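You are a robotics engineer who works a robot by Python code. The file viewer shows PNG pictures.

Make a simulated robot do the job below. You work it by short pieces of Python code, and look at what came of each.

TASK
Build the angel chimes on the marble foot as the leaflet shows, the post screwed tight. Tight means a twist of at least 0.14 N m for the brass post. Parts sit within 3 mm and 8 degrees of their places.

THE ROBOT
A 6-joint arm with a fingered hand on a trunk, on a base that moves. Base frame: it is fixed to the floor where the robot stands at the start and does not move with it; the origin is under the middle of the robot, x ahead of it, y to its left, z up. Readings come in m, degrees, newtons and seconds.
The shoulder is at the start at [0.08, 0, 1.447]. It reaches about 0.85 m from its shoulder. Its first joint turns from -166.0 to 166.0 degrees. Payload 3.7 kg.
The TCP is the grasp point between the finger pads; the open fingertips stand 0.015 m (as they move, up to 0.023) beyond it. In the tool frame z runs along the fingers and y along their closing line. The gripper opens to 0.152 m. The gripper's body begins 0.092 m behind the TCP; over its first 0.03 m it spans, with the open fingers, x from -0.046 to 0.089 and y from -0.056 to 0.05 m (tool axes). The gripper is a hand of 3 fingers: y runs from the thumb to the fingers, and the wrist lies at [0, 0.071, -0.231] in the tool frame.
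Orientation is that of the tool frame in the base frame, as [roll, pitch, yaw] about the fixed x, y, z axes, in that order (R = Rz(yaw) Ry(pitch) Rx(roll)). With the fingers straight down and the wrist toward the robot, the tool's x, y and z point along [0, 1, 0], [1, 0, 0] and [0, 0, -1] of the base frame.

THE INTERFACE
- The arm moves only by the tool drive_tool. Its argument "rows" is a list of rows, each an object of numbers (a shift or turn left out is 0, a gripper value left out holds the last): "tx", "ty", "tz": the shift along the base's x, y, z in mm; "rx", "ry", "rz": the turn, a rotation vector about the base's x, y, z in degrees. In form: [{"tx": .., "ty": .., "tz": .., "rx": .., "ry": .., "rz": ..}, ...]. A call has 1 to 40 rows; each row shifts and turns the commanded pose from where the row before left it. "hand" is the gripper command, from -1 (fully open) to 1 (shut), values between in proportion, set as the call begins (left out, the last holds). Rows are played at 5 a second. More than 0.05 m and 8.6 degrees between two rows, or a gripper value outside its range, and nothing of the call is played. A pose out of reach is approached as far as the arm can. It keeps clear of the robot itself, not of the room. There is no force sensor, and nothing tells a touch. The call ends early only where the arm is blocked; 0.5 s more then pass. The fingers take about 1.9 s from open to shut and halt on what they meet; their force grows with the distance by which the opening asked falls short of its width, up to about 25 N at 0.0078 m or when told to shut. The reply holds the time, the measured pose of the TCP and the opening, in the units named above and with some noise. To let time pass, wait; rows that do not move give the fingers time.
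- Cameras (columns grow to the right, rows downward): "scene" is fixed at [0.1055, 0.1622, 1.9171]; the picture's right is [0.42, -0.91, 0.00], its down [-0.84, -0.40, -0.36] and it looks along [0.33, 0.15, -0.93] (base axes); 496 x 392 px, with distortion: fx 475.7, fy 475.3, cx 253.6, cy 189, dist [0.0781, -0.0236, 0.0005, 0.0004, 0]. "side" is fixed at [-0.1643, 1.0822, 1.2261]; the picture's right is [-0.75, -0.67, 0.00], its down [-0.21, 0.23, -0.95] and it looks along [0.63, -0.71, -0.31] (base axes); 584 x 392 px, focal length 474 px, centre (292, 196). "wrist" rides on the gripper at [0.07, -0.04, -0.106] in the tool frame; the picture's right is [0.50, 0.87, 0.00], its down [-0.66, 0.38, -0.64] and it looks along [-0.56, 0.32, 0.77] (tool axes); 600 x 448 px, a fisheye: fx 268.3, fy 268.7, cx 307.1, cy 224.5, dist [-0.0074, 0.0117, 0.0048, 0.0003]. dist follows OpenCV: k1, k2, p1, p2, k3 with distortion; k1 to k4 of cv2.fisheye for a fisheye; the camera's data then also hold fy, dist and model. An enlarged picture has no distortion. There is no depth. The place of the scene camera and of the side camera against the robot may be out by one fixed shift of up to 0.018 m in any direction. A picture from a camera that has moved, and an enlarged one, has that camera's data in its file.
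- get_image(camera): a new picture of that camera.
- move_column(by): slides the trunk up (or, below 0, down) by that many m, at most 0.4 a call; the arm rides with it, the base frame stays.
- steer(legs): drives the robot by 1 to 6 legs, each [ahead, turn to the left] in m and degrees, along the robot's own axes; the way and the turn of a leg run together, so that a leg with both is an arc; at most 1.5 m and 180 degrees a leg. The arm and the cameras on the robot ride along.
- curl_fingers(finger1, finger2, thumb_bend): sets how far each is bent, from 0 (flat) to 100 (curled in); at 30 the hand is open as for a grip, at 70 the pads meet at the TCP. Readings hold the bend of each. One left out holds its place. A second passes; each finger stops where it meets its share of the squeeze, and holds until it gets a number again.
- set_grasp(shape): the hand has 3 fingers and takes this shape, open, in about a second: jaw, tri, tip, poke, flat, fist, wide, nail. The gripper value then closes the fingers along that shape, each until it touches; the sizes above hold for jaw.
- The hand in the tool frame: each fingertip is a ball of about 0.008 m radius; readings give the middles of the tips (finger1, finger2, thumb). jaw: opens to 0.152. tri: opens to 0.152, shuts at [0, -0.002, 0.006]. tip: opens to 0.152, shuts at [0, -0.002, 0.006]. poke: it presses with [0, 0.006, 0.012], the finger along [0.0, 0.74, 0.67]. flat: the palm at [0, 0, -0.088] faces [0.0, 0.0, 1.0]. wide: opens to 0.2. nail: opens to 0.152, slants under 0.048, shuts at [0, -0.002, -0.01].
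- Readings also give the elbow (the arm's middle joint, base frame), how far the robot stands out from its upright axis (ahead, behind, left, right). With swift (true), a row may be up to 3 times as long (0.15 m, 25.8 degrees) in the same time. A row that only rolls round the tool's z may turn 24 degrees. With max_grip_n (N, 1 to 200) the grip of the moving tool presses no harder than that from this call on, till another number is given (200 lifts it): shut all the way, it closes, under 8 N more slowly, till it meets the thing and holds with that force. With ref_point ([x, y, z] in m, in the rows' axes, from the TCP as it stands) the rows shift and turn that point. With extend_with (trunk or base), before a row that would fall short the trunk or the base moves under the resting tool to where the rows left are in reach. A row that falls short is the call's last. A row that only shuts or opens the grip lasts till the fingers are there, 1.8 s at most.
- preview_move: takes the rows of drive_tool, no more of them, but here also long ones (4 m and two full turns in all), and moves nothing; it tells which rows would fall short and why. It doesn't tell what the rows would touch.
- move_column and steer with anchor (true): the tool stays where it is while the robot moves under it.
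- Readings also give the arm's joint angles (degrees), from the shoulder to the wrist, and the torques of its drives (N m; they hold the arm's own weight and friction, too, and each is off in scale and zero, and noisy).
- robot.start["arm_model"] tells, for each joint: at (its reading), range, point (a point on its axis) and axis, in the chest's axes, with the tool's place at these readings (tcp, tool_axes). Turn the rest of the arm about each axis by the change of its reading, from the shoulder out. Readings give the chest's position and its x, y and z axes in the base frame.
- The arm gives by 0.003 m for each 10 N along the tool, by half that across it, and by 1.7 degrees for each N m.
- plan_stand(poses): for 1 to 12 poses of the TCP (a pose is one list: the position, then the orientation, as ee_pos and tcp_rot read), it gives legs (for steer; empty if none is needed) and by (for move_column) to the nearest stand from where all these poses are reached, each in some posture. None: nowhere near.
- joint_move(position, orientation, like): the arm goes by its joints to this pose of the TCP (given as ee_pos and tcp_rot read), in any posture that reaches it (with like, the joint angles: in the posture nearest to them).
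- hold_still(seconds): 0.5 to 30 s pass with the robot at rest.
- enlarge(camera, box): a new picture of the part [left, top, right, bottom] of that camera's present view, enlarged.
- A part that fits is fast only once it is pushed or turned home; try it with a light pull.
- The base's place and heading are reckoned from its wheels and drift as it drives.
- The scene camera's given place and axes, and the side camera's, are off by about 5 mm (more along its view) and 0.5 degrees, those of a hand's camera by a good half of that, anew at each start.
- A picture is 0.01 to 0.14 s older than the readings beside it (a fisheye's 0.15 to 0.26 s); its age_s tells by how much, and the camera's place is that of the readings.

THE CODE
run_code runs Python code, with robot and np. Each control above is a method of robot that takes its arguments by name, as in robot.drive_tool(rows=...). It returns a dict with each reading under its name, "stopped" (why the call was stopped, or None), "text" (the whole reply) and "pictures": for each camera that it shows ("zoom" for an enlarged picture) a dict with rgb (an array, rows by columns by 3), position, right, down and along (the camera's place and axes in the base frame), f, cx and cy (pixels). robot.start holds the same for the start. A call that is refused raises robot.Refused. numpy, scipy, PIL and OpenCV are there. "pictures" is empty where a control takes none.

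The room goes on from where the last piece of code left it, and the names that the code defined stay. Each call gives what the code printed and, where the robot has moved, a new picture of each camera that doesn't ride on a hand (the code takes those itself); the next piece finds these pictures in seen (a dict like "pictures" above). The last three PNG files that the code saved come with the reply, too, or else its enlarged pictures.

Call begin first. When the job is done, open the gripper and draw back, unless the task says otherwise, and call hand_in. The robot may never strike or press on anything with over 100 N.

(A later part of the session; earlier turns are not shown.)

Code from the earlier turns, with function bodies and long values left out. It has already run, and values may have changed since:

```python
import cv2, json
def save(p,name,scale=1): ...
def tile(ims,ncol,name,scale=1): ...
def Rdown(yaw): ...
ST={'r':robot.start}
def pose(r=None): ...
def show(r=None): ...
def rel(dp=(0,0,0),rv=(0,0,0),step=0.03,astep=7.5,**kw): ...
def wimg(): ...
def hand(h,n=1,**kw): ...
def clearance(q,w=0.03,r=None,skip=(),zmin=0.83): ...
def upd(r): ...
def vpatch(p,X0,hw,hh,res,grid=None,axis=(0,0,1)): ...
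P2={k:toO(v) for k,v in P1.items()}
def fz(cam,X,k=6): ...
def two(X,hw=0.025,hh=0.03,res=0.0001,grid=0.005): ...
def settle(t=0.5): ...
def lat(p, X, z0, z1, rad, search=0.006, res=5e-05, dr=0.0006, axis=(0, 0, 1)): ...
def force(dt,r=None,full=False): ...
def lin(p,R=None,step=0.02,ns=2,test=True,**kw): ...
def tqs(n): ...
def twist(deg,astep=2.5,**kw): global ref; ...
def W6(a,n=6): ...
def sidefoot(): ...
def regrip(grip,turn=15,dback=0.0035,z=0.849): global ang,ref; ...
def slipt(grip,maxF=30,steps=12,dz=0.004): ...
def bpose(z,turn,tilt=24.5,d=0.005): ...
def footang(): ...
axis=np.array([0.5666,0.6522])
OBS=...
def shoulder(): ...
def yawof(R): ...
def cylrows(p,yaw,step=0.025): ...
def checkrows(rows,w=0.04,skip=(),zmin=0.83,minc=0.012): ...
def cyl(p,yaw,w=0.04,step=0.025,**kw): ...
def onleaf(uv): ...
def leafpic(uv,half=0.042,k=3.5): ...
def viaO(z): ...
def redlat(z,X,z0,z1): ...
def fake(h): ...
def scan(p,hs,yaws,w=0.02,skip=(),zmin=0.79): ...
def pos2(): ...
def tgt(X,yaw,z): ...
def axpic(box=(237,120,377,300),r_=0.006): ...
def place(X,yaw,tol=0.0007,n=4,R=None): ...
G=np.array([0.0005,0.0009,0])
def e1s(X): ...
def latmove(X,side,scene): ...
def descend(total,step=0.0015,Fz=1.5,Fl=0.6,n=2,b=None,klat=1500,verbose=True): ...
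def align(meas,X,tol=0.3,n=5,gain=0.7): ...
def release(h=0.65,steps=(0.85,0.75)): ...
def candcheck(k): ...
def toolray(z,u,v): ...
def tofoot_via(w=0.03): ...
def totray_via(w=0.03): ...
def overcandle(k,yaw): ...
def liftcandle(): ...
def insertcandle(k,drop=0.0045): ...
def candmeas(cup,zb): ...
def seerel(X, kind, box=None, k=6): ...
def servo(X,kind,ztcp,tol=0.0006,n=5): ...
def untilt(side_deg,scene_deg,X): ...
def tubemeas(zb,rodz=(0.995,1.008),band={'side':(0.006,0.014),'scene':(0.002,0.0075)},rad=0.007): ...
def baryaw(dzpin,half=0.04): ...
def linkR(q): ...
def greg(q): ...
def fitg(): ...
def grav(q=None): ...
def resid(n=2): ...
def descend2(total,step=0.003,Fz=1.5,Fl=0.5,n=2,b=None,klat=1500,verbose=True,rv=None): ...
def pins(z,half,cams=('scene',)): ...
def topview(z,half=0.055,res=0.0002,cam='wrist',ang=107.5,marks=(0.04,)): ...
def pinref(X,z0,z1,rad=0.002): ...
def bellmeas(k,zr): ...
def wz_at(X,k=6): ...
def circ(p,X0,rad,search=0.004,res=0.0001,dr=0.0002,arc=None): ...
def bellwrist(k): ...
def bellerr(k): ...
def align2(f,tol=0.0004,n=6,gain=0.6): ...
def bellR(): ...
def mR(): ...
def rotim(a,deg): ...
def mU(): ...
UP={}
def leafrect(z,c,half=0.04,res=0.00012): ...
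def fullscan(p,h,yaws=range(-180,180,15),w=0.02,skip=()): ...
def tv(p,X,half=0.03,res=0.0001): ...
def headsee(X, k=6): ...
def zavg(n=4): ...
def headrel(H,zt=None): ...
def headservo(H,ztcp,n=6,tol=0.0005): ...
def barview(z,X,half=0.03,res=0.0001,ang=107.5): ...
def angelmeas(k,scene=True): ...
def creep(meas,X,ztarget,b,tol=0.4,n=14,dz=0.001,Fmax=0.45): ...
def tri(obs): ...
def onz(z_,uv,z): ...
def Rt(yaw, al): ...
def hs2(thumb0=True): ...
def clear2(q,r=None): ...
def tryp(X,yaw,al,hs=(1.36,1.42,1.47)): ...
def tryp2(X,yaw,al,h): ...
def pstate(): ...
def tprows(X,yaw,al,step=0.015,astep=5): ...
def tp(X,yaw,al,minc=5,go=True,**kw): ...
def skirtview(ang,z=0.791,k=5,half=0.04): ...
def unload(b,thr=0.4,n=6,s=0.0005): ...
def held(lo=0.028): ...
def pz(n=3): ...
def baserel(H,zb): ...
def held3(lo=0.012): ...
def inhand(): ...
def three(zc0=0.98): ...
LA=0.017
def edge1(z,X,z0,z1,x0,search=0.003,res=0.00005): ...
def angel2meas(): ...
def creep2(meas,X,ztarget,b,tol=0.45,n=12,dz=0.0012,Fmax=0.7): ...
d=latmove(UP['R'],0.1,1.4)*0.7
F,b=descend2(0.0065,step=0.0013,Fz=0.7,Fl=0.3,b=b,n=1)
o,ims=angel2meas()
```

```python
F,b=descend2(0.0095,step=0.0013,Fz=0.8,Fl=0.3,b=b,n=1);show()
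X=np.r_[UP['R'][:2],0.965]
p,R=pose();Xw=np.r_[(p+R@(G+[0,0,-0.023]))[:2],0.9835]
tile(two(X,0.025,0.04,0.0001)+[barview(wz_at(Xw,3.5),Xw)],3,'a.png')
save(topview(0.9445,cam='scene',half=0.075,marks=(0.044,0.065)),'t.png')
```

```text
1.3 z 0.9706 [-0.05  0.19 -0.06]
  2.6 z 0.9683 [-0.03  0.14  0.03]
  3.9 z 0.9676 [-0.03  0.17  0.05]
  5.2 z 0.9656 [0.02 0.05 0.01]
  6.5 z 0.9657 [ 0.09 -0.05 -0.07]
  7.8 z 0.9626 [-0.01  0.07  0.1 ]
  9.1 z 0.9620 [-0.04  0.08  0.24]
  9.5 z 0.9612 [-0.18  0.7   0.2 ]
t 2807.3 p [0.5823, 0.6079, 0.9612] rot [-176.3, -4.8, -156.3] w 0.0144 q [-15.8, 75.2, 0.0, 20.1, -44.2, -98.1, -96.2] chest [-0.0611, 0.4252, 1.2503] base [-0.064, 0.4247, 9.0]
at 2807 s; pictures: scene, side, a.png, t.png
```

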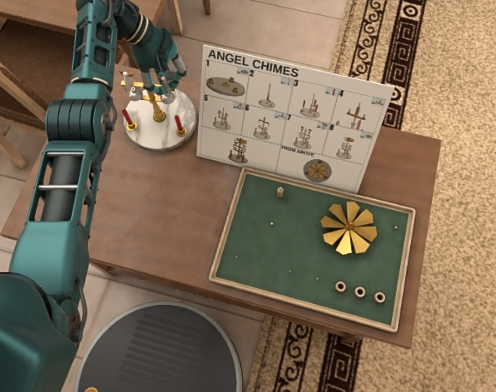

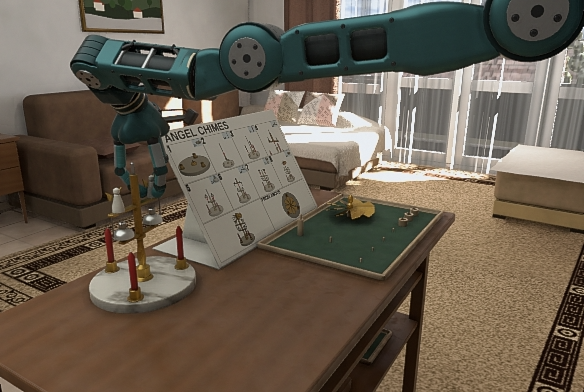

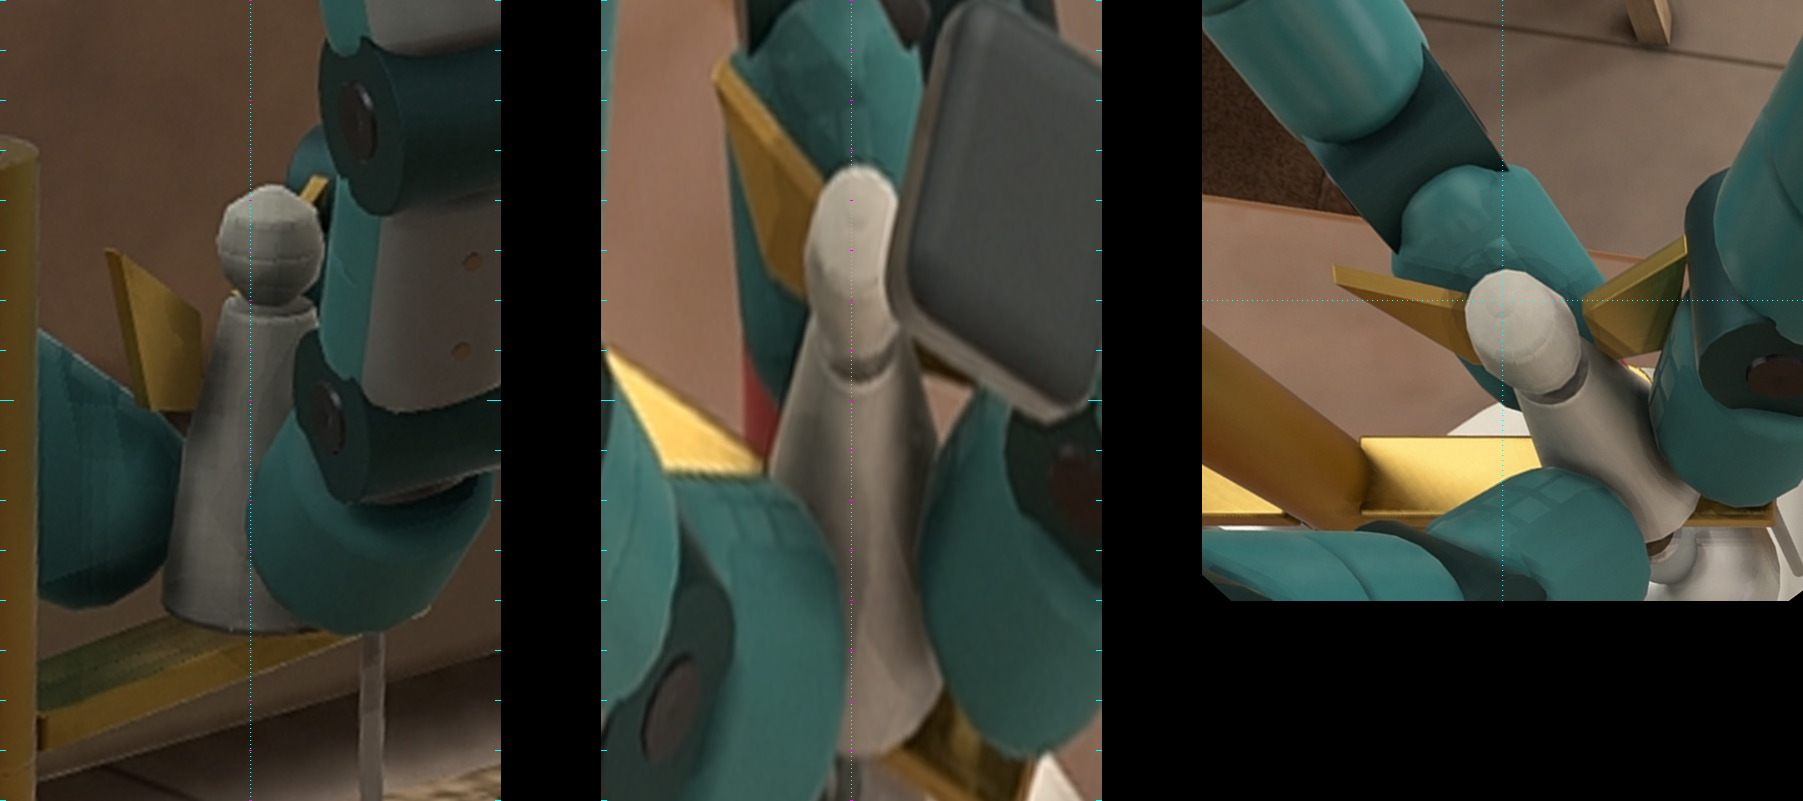

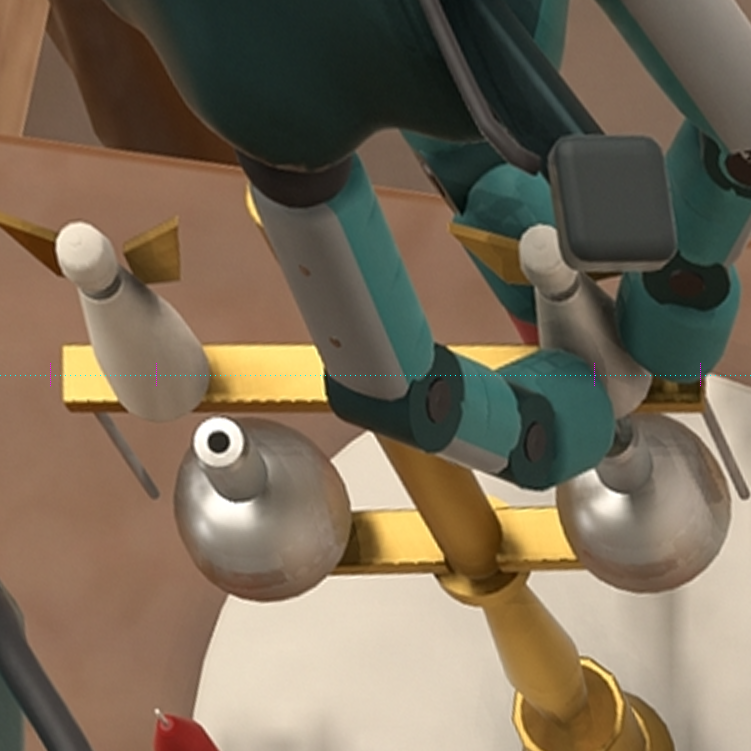

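```python
hand(0.74,3);hand(0.66,3);hand(0.55,4);settle();show();print(force(resid(2)-b))
rel([0,0,0.003]);settle()
pg=tgt(UP['R'],-152,0.965)
print(cylrows(pg,-152,0.01).__len__());lin(pg,Rdown(-152),step=0.004);show();print(force(resid(2)-b))
Xw=np.r_[UP['R'][:2],0.9835]
tile([barview(wz_at(Xw,3.5),Xw),barview(fz('scene',Xw),Xw),two(np.r_[UP['R'][:2],0.965],0.03,0.03,0.0001)[0]],3,'a.png')
```

```text
t 2811.1 p [0.5824, 0.6077, 0.9611] rot [-176.3, -4.8, -156.3] w 0.035 q [-15.8, 75.2, 0.0, 20.1, -44.2, -98.1, -96.2] chest [-0.0611, 0.4251, 1.2503] base [-0.064, 0.4247, 9.0]
[ 0.0634  0.0254 -0.0254]
1
t 2814.8 p [0.5819, 0.6096, 0.9652] rot [179.9, 0.0, -152.0] w 0.035 q [-14.5, 64.4, 0.0, 47.4, -41.2, -104.0, -107.5] chest [-0.0609, 0.4262, 1.2471] base [-0.064, 0.4247, 9.0]
[-0.0331 -0.0277  0.0146]
at 2816 s; pictures: scene, side, a.png
```

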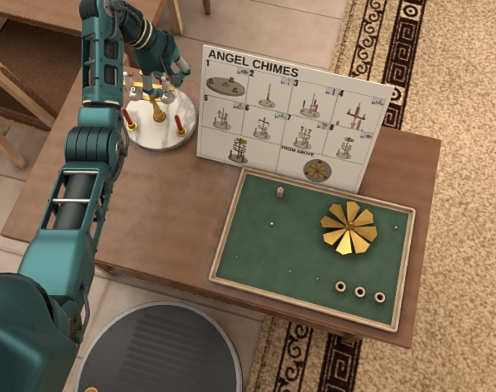

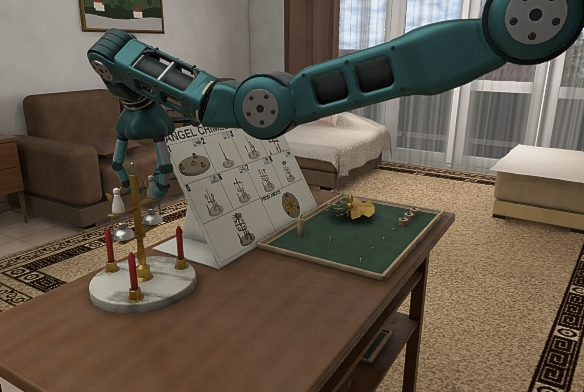

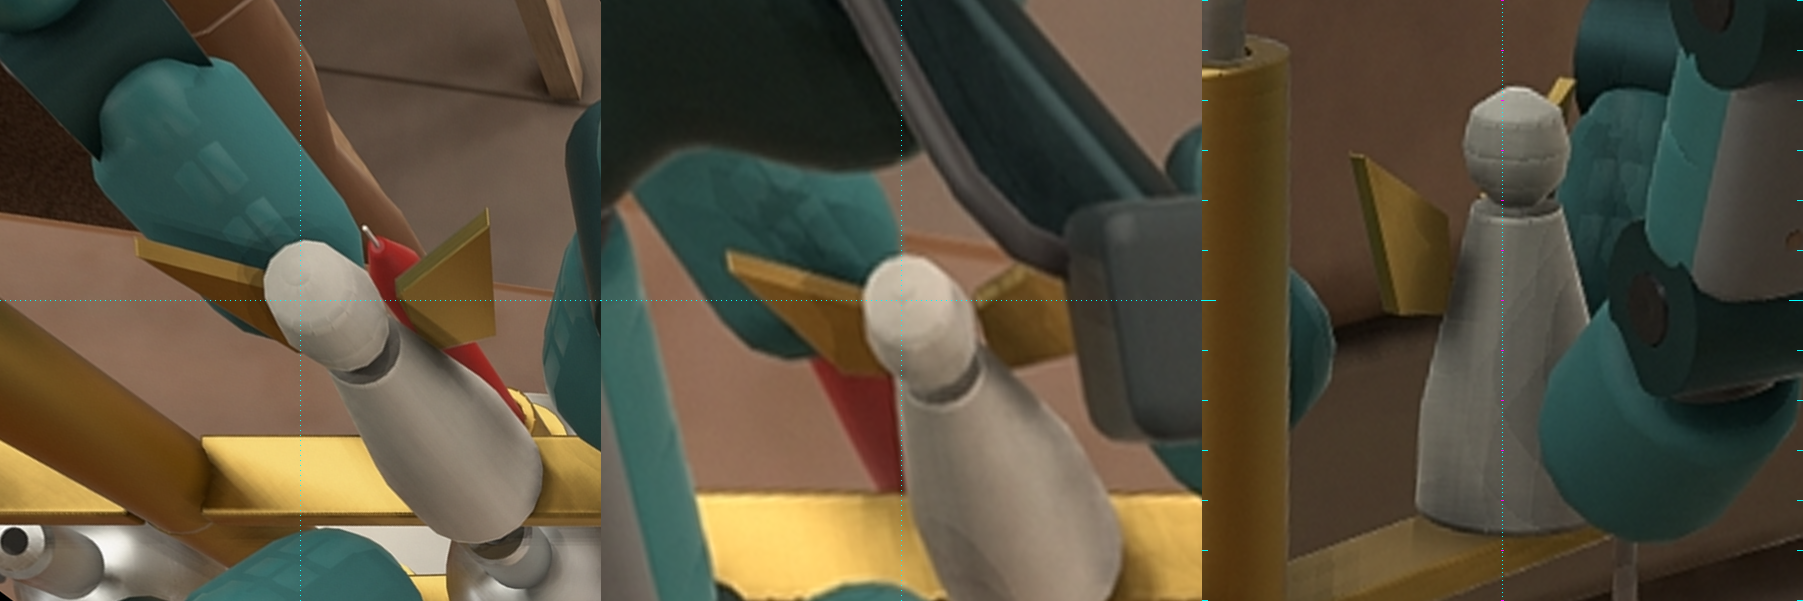

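```python
H5=np.r_[UP['R'][:2],0.982]
im=headservo(H5,0.9625,n=5,tol=0.0006);b=resid(3)
hand(1,10,max_grip_n=3);settle();show();print(force(resid(2)-b))
p,R=pose();rel([0,0,0],[0,0,-5],astep=1.5,ref_point=list(R@G));settle(0.7);print(force(resid(2)-b))
hand(0.74,3);hand(0.66,3);hand(0.55,4);settle();show()
tile([barview(wz_at(Xw,3.5),Xw),barview(fz('scene',Xw),Xw),two(np.r_[UP['R'][:2],0.965],0.03,0.03,0.0001)[0]],3,'a.png')
```

```text
head [ 0.92 -1.6 ] dz -2.70
  head [ 0.19 -1.16] dz 0.00
  head [1.32 1.35] dz -1.40
  head [-0.19 -1.55] dz 0.30
  head [-0.43 -0.35] dz -0.03
t 2832.5 p [0.5826, 0.6085, 0.9628] rot [179.9, 0.0, -152.0] w 0.0153 q [-14.3, 64.5, 0.0, 46.7, -41.0, -103.4, -107.2] chest [-0.0609, 0.4264, 1.2471] base [-0.064, 0.4247, 9.0]
[-0.4561  1.2571 -0.3216]
[ 0.1386 -0.3483  0.5021]
t 2840.2 p [0.5823, 0.6093, 0.9626] rot [179.9, 0.0, -157.0] w 0.0337 q [-14.4, 66.5, 0.0, 42.3, -41.4, -104.7, -101.8] chest [-0.0609, 0.4261, 1.2471] base [-0.064, 0.4247, 9.0]
at 2840 s; pictures: scene, side, a.png
```

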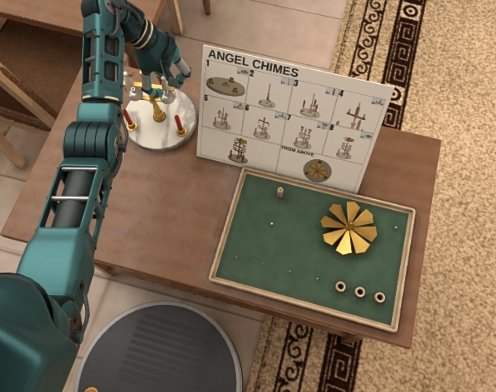

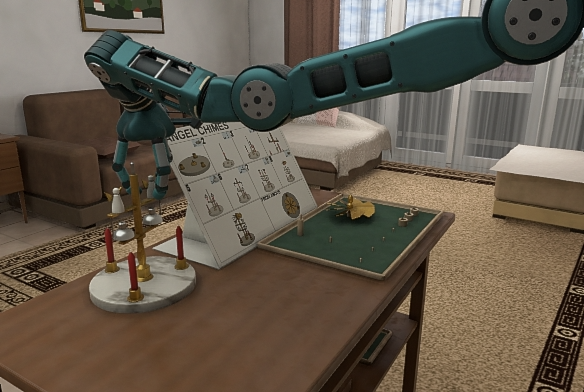

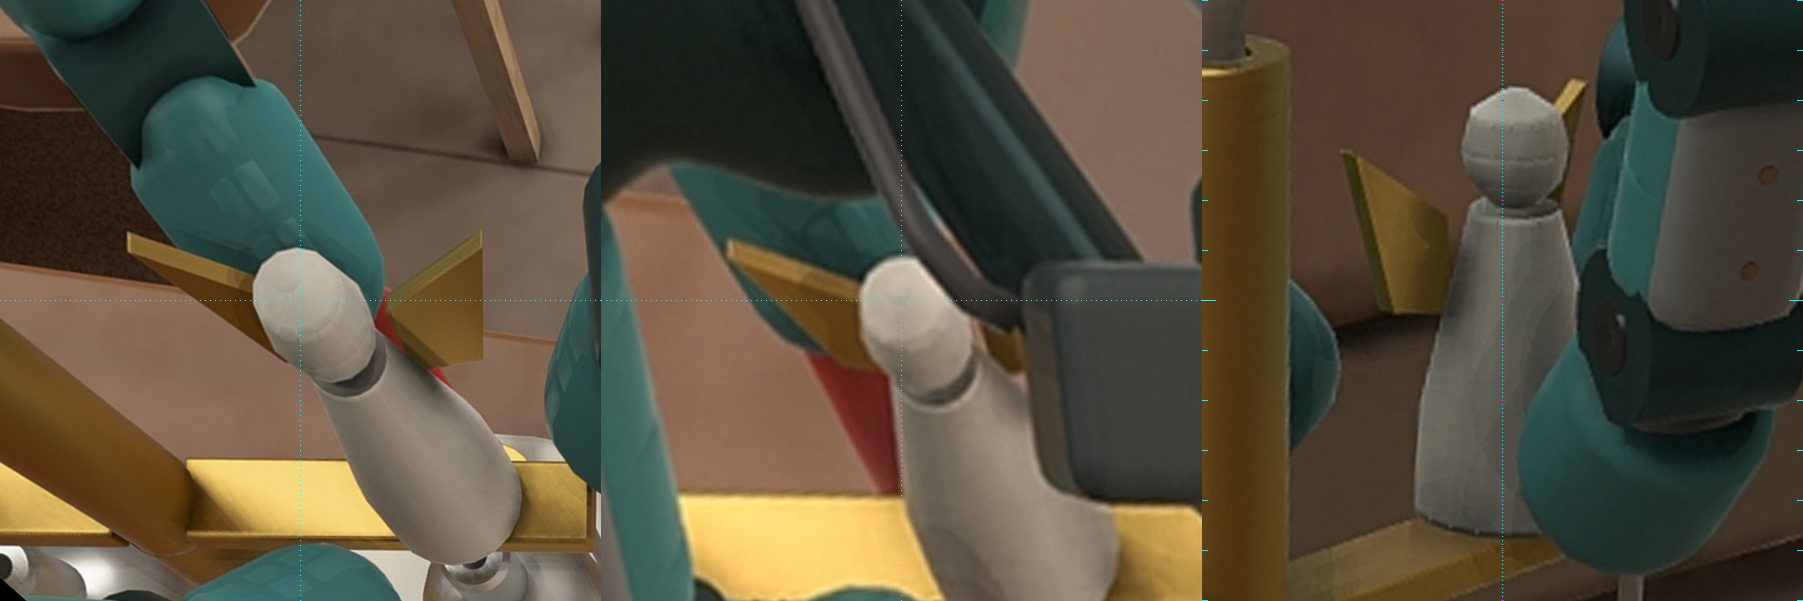

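```python
print(clearance(np.array(ST['r']['joint angles']),0.048,skip=('upbar','bellR')))
hand(0.37,6,max_grip_n=6);settle();print(ST['r']['fingertips'],force(resid(2)-b))
rel([0,0,0.045],step=0.006);settle();print(force(resid(2)-b));show()
OBS['angR']=(np.r_[UP['R'][:2],0.95],np.r_[UP['R'][:2],0.970],0.017)
p,R=pose();lin([p[0],p[1]-0.004,1.022],Rdown(-150),step=0.008)
hand(0.6,4)
print(cyl([0.56,0.54,1.02],-140,w=0.032,minc=0.008))
upd(robot.move_column(by=0.06,anchor=True));settle()
print(cyl([0.47,0.40,0.98],-140,w=0.032))
print(cyl([0.47,0.20,0.95],-150,w=0.032));show()
X=np.r_[axis,0.95]
save(vpatch(fz('side',X,4.5),X,0.075,0.08,0.0002,0.01)[0],'a.png')
save(topview(0.9835,cam='scene',half=0.085,marks=(0.044,0.065)),'t.png')
```

```text
(np.float64(0.02312343055946261), 'tube')
[[0.0284, 0.016, 0.0053], [-0.028, 0.0164, 0.0076], [-0.0008, -0.0314, 0.0058]] [-0.015  -0.0012 -0.0521]
[-0.052  -0.0394  0.0067]
t 2847.0 p [0.5829, 0.6073, 1.0067] rot [179.9, 0.0, -157.0] w 0.0473 q [-14.3, 69.6, 0.0, 44.9, -42.6, -108.9, -105.9] chest [-0.0609, 0.4261, 1.2471] base [-0.064, 0.4247, 9.0]
(np.float64(0.016724971687387985), 'angR')
(np.float64(0.053234846651102105), 'angR')
(np.float64(0.09332473575579521), 'stand')
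t 2860.0 p [0.4702, 0.2005, 0.9472] rot [-179.9, -0.2, -149.8] w 0.0317 q [32.0, 34.7, 0.0, 92.5, -23.0, -93.1, -151.4] chest [-0.0614, 0.426, 1.308] base [-0.064, 0.4247, 9.0]
at 2860 s; pictures: scene, side, a.png, t.png
```

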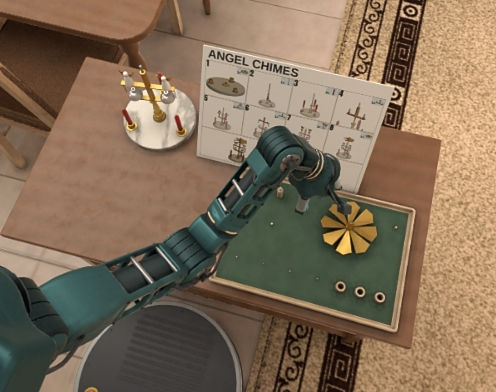

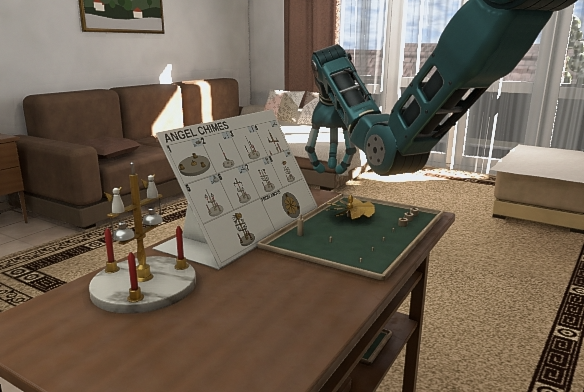

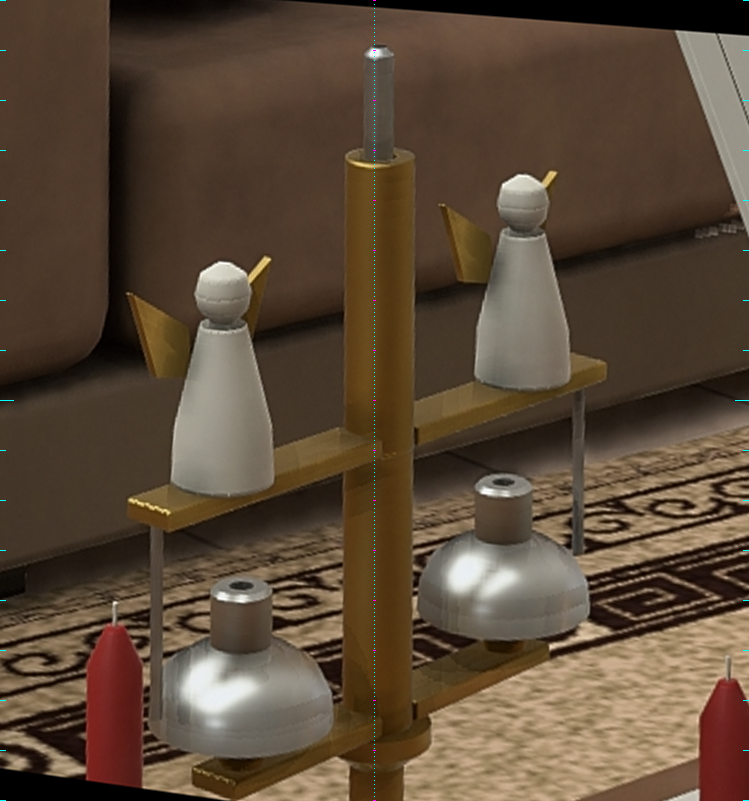

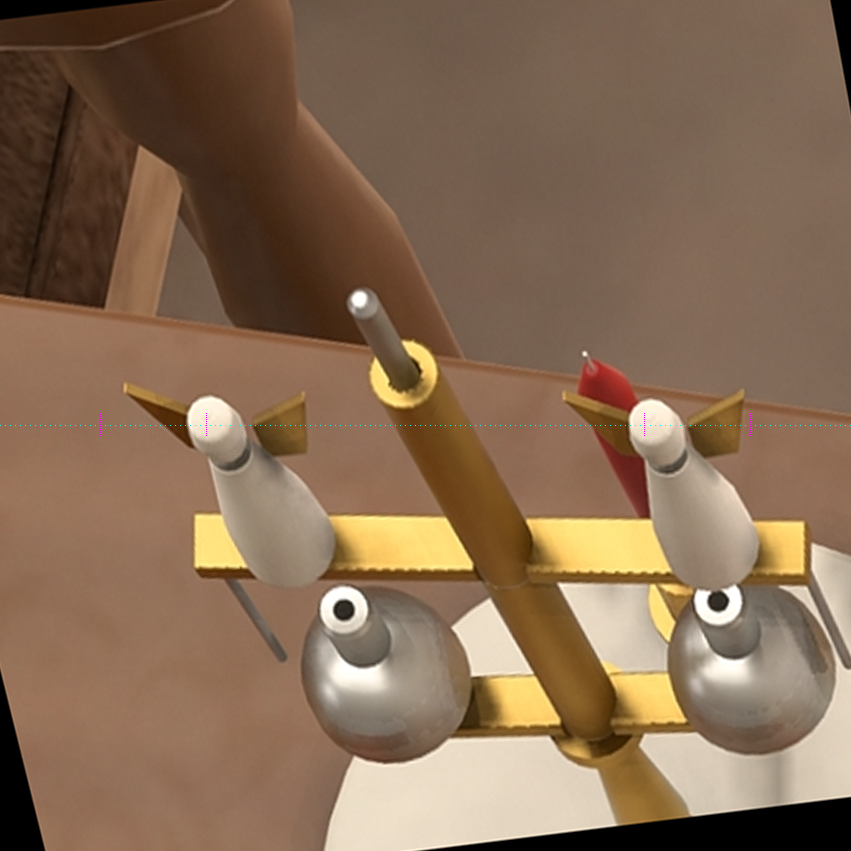

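```python
FT=P2['fantop'].copy();X=np.r_[FT[:2],0.815]
hand(0.55,3)
print(cyl([0.475,0.13,0.92],-155,w=0.035))
tile([vpatch(fz('side',X),X,0.045,0.04,0.00012,0.005)[0],vpatch(wz_at(X,4),X,0.045,0.04,0.00012,0.005)[0]],2,'a.png')
save(wimg(),'w.png')
```

```text
(np.float64(0.04673708910311451), 'fan')
at 2863 s; pictures: scene, side, a.png, w.png
```

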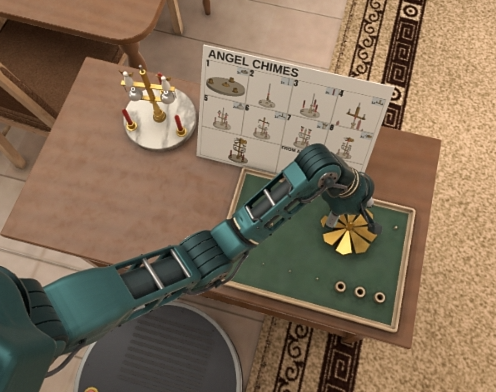

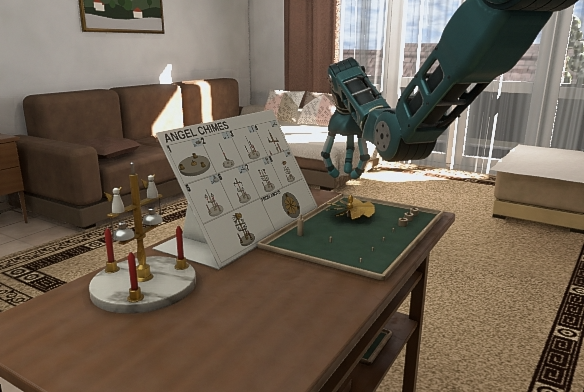

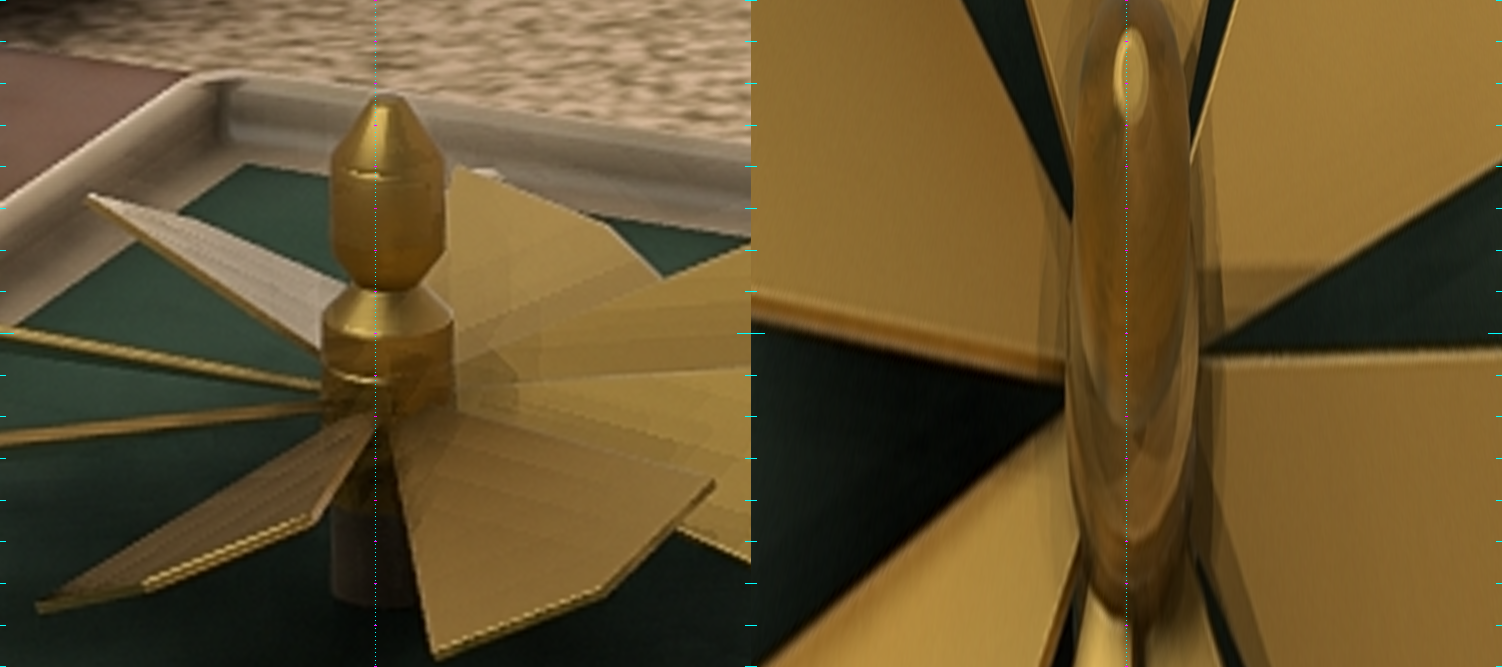

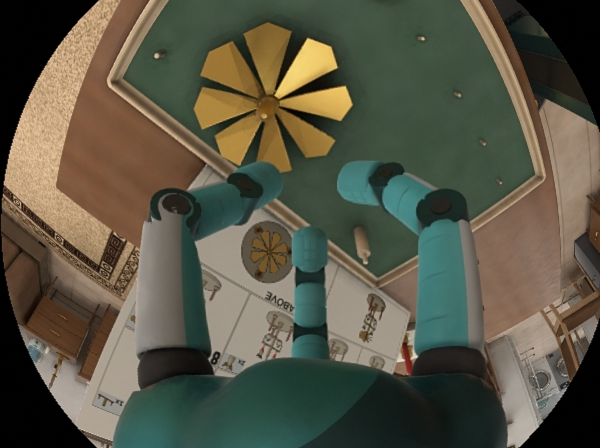

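```python
def fanview(z,X,half=0.08,res=0.0002,ang=107.5):
    im=barview(z,X,half,res,ang);n=im.shape[0]//2
    for a in range(0,360,45):
        for r_ in np.arange(0.05,0.078,0.001):im[int(round(n-r_/res*np.sin(np.radians(a)))),int(round(n+r_/res*np.cos(np.radians(a))))]=(255,0,255)
    return im
Xb=np.r_[FT[:2],0.808];zw=wz_at(Xb,2.2);save(fanview(zw,Xb),'t.png')
K,rk,i_=circ(wz_at(FT,6),np.r_[FT[:2],0.8436],0.0019,search=0.004);print(K,rk)
save(i_,'a.png',3)
```

```text
[0.4879 0.0898 0.8436] 0.0021
at 2863 s; pictures: t.png, a.png
```

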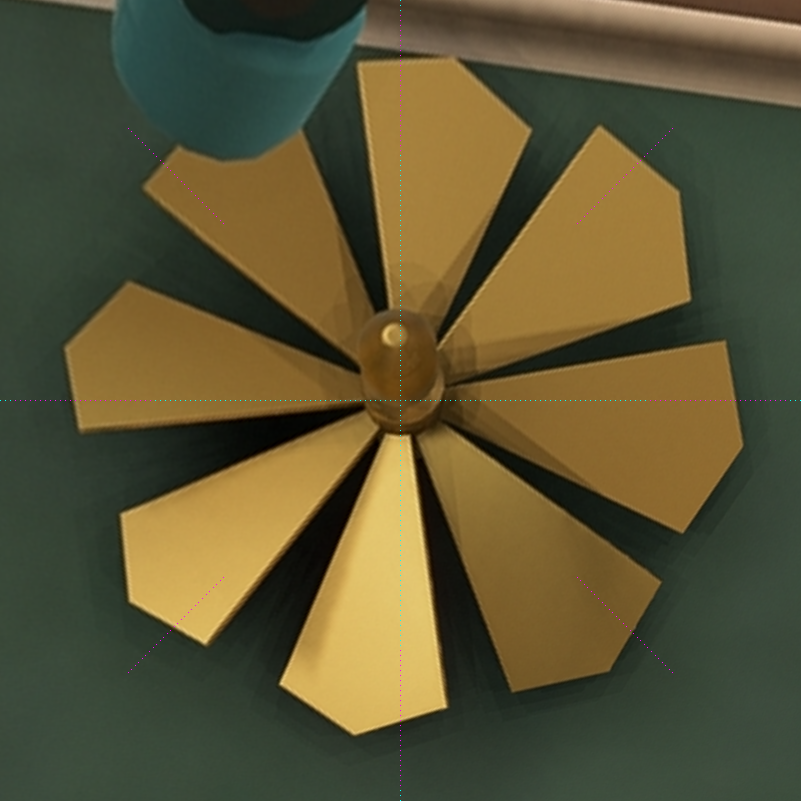

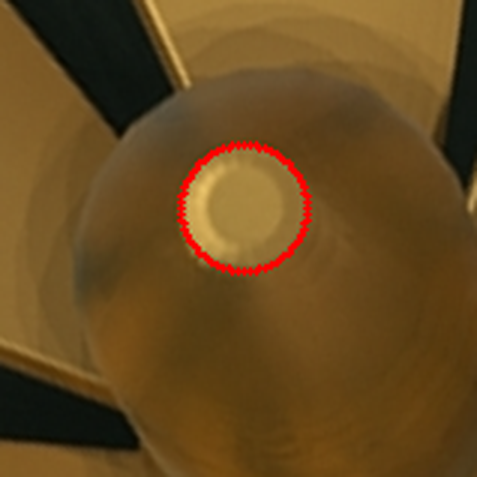

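```python
FK=np.array([0.4877,0.0898,0.8436])
print(cyl(tgt(FK,-148.1,0.87),-148.1,w=0.035,skip=('fan',),zmin=0.81))
def knobrel():
    zt=zavg(2)[2];p,R=pose();X=np.r_[FK[:2],FK[2]+(p[2]-zt)]
    K,rk,i_=circ(wz_at(X,6),X,0.0020,search=0.005,dr=0.0001);return (K-(p+R@G))[:2],zt,i_
e,zt,i_=knobrel();print(e,zt);assert np.linalg.norm(e)<0.005
rel([e[0]*0.7,e[1]*0.7,0.838-zt],step=0.008);settle(0.6)
for it in range(5):
    e,zt,i_=knobrel();print(e*1000,zt)
    if np.linalg.norm(e)<0.0006 and abs(zt-0.8365)<0.001:break
    assert np.linalg.norm(e)<0.005
    rel([e[0]*0.6,e[1]*0.6,(0.8365-zt)*0.6]);settle(0.5)
show();X=np.r_[FK[:2],0.822]
tile([i_,vpatch(fz('side',X),X,0.045,0.04,0.00012,0.005)[0]],2,'a.png');save(wz_at(FK,3),'w.png')
```

```text
(np.float64(0.040876708203116285), 'z')
[-0.0018  0.0006] 0.87065
[1.7966 0.1939] 0.83855
[ 0.5966 -0.2061] 0.83835
[ 0.2966 -0.6061] 0.8354
[ 0.3966 -0.4061] 0.8365
t 2874.6 p [0.4865, 0.0901, 0.8365] rot [179.9, 0.1, -148.5] w 0.0355 q [42.9, 42.3, 0.0, 52.9, -18.1, -59.3, -151.0] chest [-0.0614, 0.4259, 1.308] base [-0.064, 0.4247, 9.0]
at 2875 s; pictures: scene, side, a.png, w.png
```

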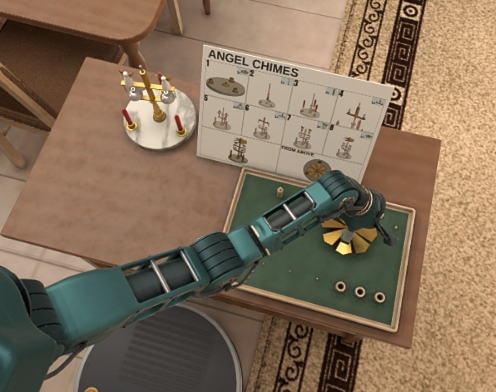

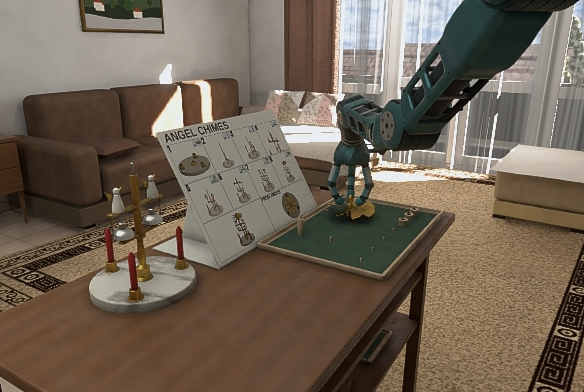

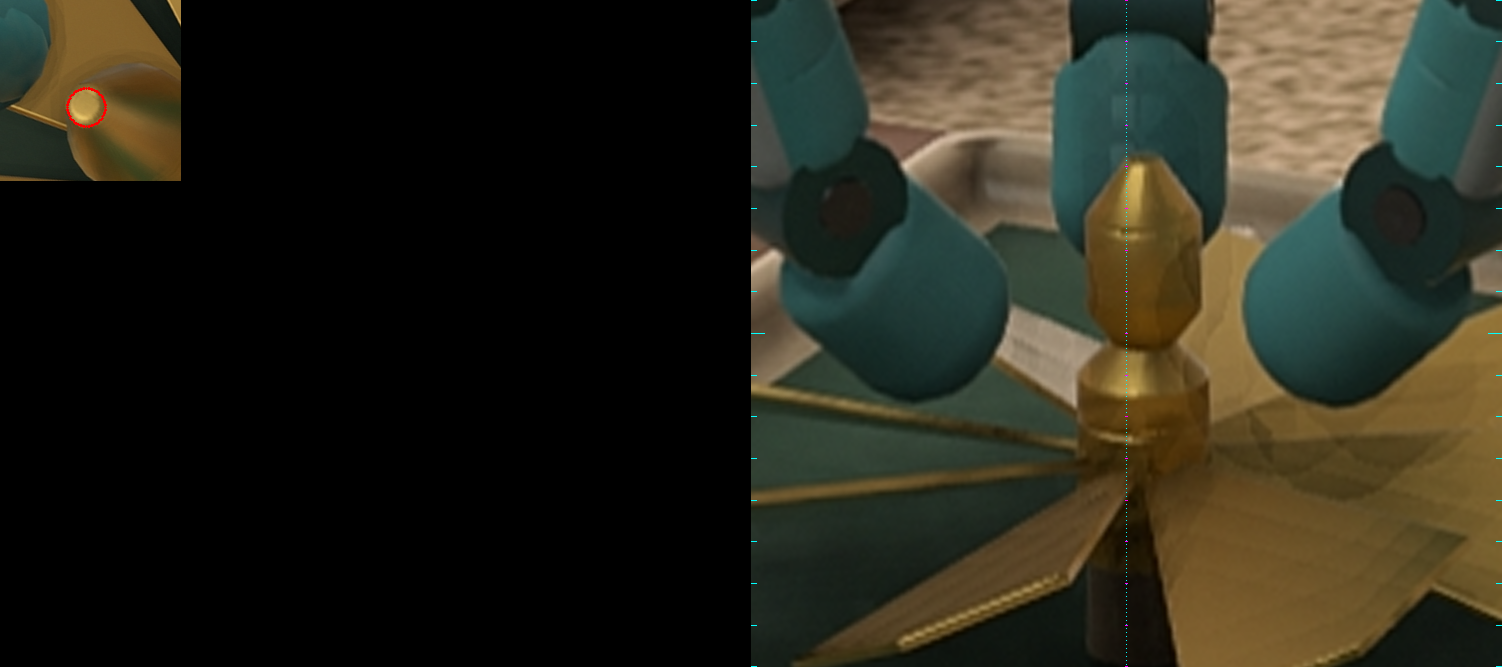

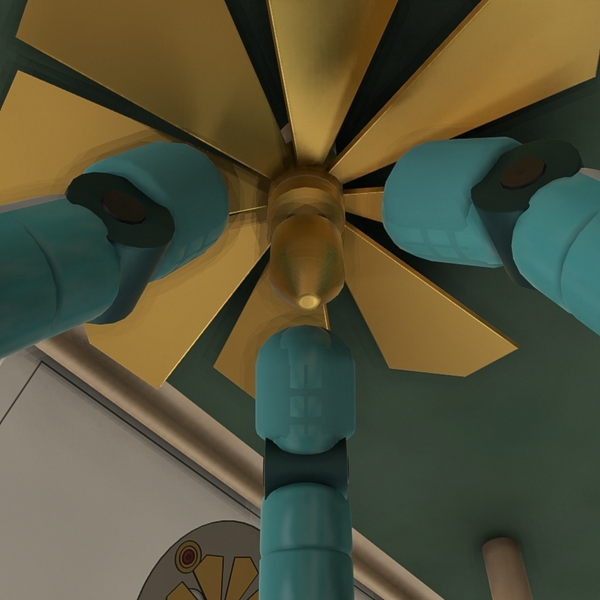

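```python
FK[2]=0.8452
for it in range(4):
    e,zt,i_=knobrel();print(e*1000,zt)
    if np.linalg.norm(e)<0.0006 and abs(zt-0.8365)<0.001:break
    assert np.linalg.norm(e)<0.005
    rel([e[0]*0.6,e[1]*0.6,(0.8365-zt)*0.6]);settle(0.5)
b=resid(4)
hand(1,12,max_grip_n=8);settle();show();print(force(resid(3)-b));zg=zavg(2)[2]
for s in (0.004,0.008,0.012,0.012):
    rel([0,0,s],step=0.005);settle(0.5);F=force(resid(2)-b);print(round(pose()[0][2],4),F.round(2),ST['r']['gripper_width'])
    if np.linalg.norm(F)>3:break
show();X=np.r_[FK[:2],0.84]
tile([vpatch(fz('side',X),X,0.075,0.055,0.00015,0.005)[0]],1,'a.png');save(wz_at(pose()[0]-[0,0,0.01],2),'w.png')
```

```text
[-0.2034 -1.5061] 0.8365
[-1.1034 -1.5061] 0.835
[0.6966 0.6939] 0.8384
[-0.2034  0.3939] 0.8373
t 2888.0 p [0.4873, 0.0885, 0.8371] rot [179.9, 0.1, -148.5] w 0.0119 q [43.0, 42.6, 0.0, 52.4, -18.1, -59.1, -151.0] chest [-0.0613, 0.4259, 1.308] base [-0.064, 0.4247, 9.0]
[-0.1136  0.1918 -0.1875]
0.8404 [-0.03  0.06 -0.3 ] 0.0121
0.8486 [-0.07  0.01 -0.38] 0.0129
0.8605 [-0.05  0.05 -0.21] 0.0126
0.8722 [-0.02  0.08 -0.23] 0.0119
t 2900.5 p [0.4878, 0.0901, 0.8722] rot [179.9, 0.1, -148.5] w 0.0119 q [43.0, 42.9, 0.0, 59.5, -17.0, -66.1, -153.5] chest [-0.0613, 0.4259, 1.308] base [-0.064, 0.4247, 9.0]
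at 2901 s; pictures: scene, side, a.png, w.png
```

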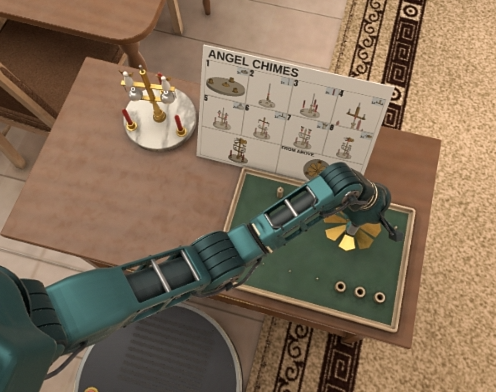

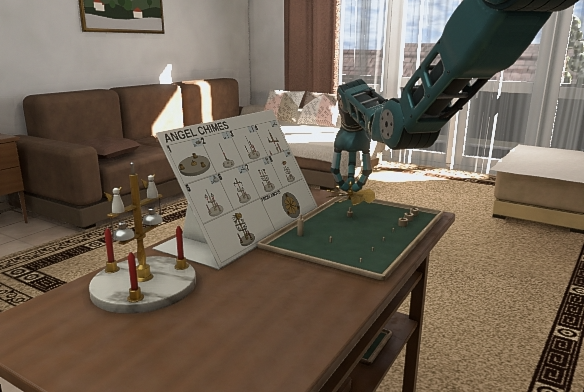

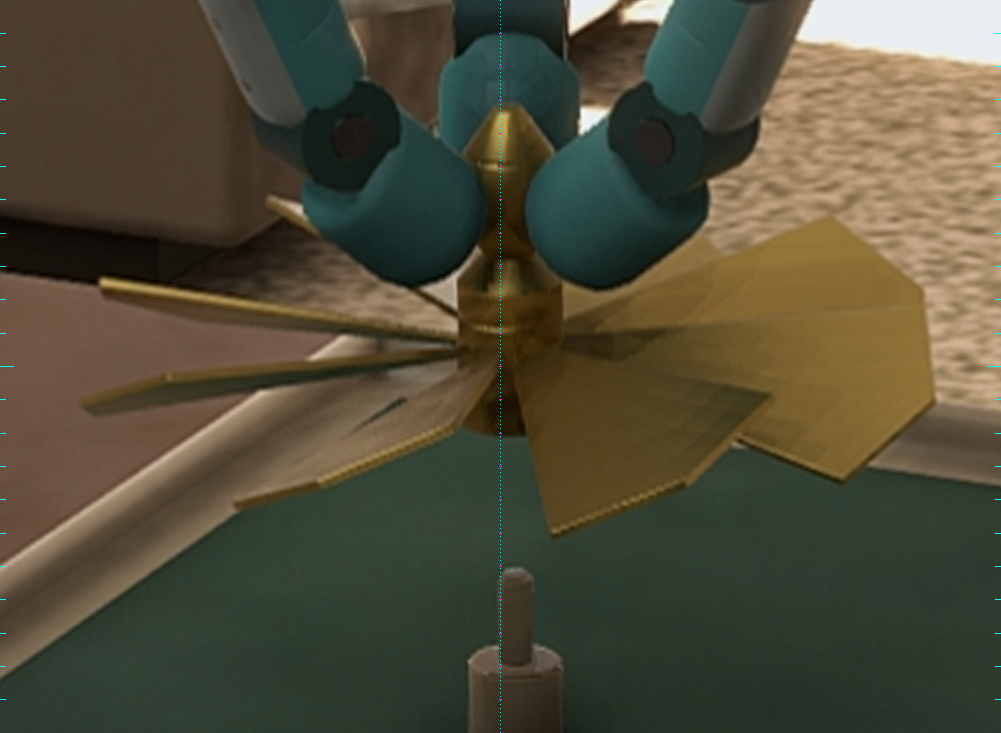

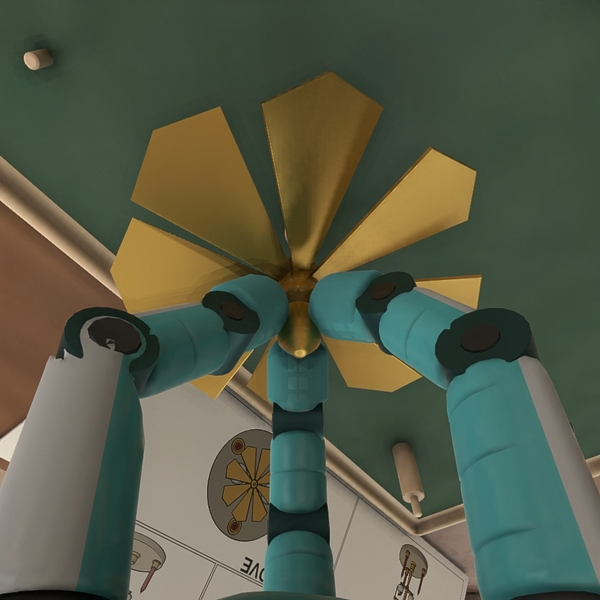

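```python
LF=0.041;OBS.pop('fan')
def heldF():held3(0.009)
print(cyl([0.45,0.16,0.95],-148,w=0.015,step=0.018));heldF()
print(cyl([0.45,0.34,0.975],-140,w=0.015,step=0.018));heldF()
upd(robot.move_column(by=1.358-ST['r']['chest position'][2],anchor=True));settle();heldF()
print(cyl([0.48,0.50,1.05],-130,w=0.015,step=0.018));heldF()
print(cyl([0.505,0.565,1.082],-130,w=0.015,step=0.012));heldF()
print(cyl(tgt(axis,-140.4,1.08),-140.4,w=0.015,step=0.012));heldF();show()
X=np.r_[axis,1.05]
tile([vpatch(fz(c,X),X,0.04,0.05,0.00012,0.005)[0] for c in('side','scene')],2,'a.png')
zb=pose()[0][2]-LF;Xb=np.r_[axis,zb+0.0125];save(fanview(fz('scene',Xb,4),Xb),'t.png')
```

```text
(np.float64(0.03451603919822799), 'z')
   w 10.5 [0.4514 0.1596 0.9488]
(np.float64(0.1010422373513804), 'z')
   w 11.0 [0.4462 0.3386 0.9763]
   w 10.5 [0.4466 0.3385 0.9764]
(np.float64(0.12549350084832472), 'angR')
   w 12.0 [0.4795 0.5002 1.051 ]
(np.float64(0.09071533260148408), 'post')
   w 11.7 [0.5069 0.564  1.0818]
(np.float64(0.035058876579626835), 'post')
   w 12.4 [0.5675 0.6542 1.0796]
t 2919.7 p [0.5675, 0.6542, 1.0796] rot [-179.8, 0.4, -140.6] w 0.0124 q [-19.0, 62.1, 0.0, 53.1, -40.1, -101.9, -114.6] chest [-0.061, 0.4259, 1.3586] base [-0.064, 0.4247, 9.0]
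at 2920 s; pictures: scene, side, a.png, t.png
```

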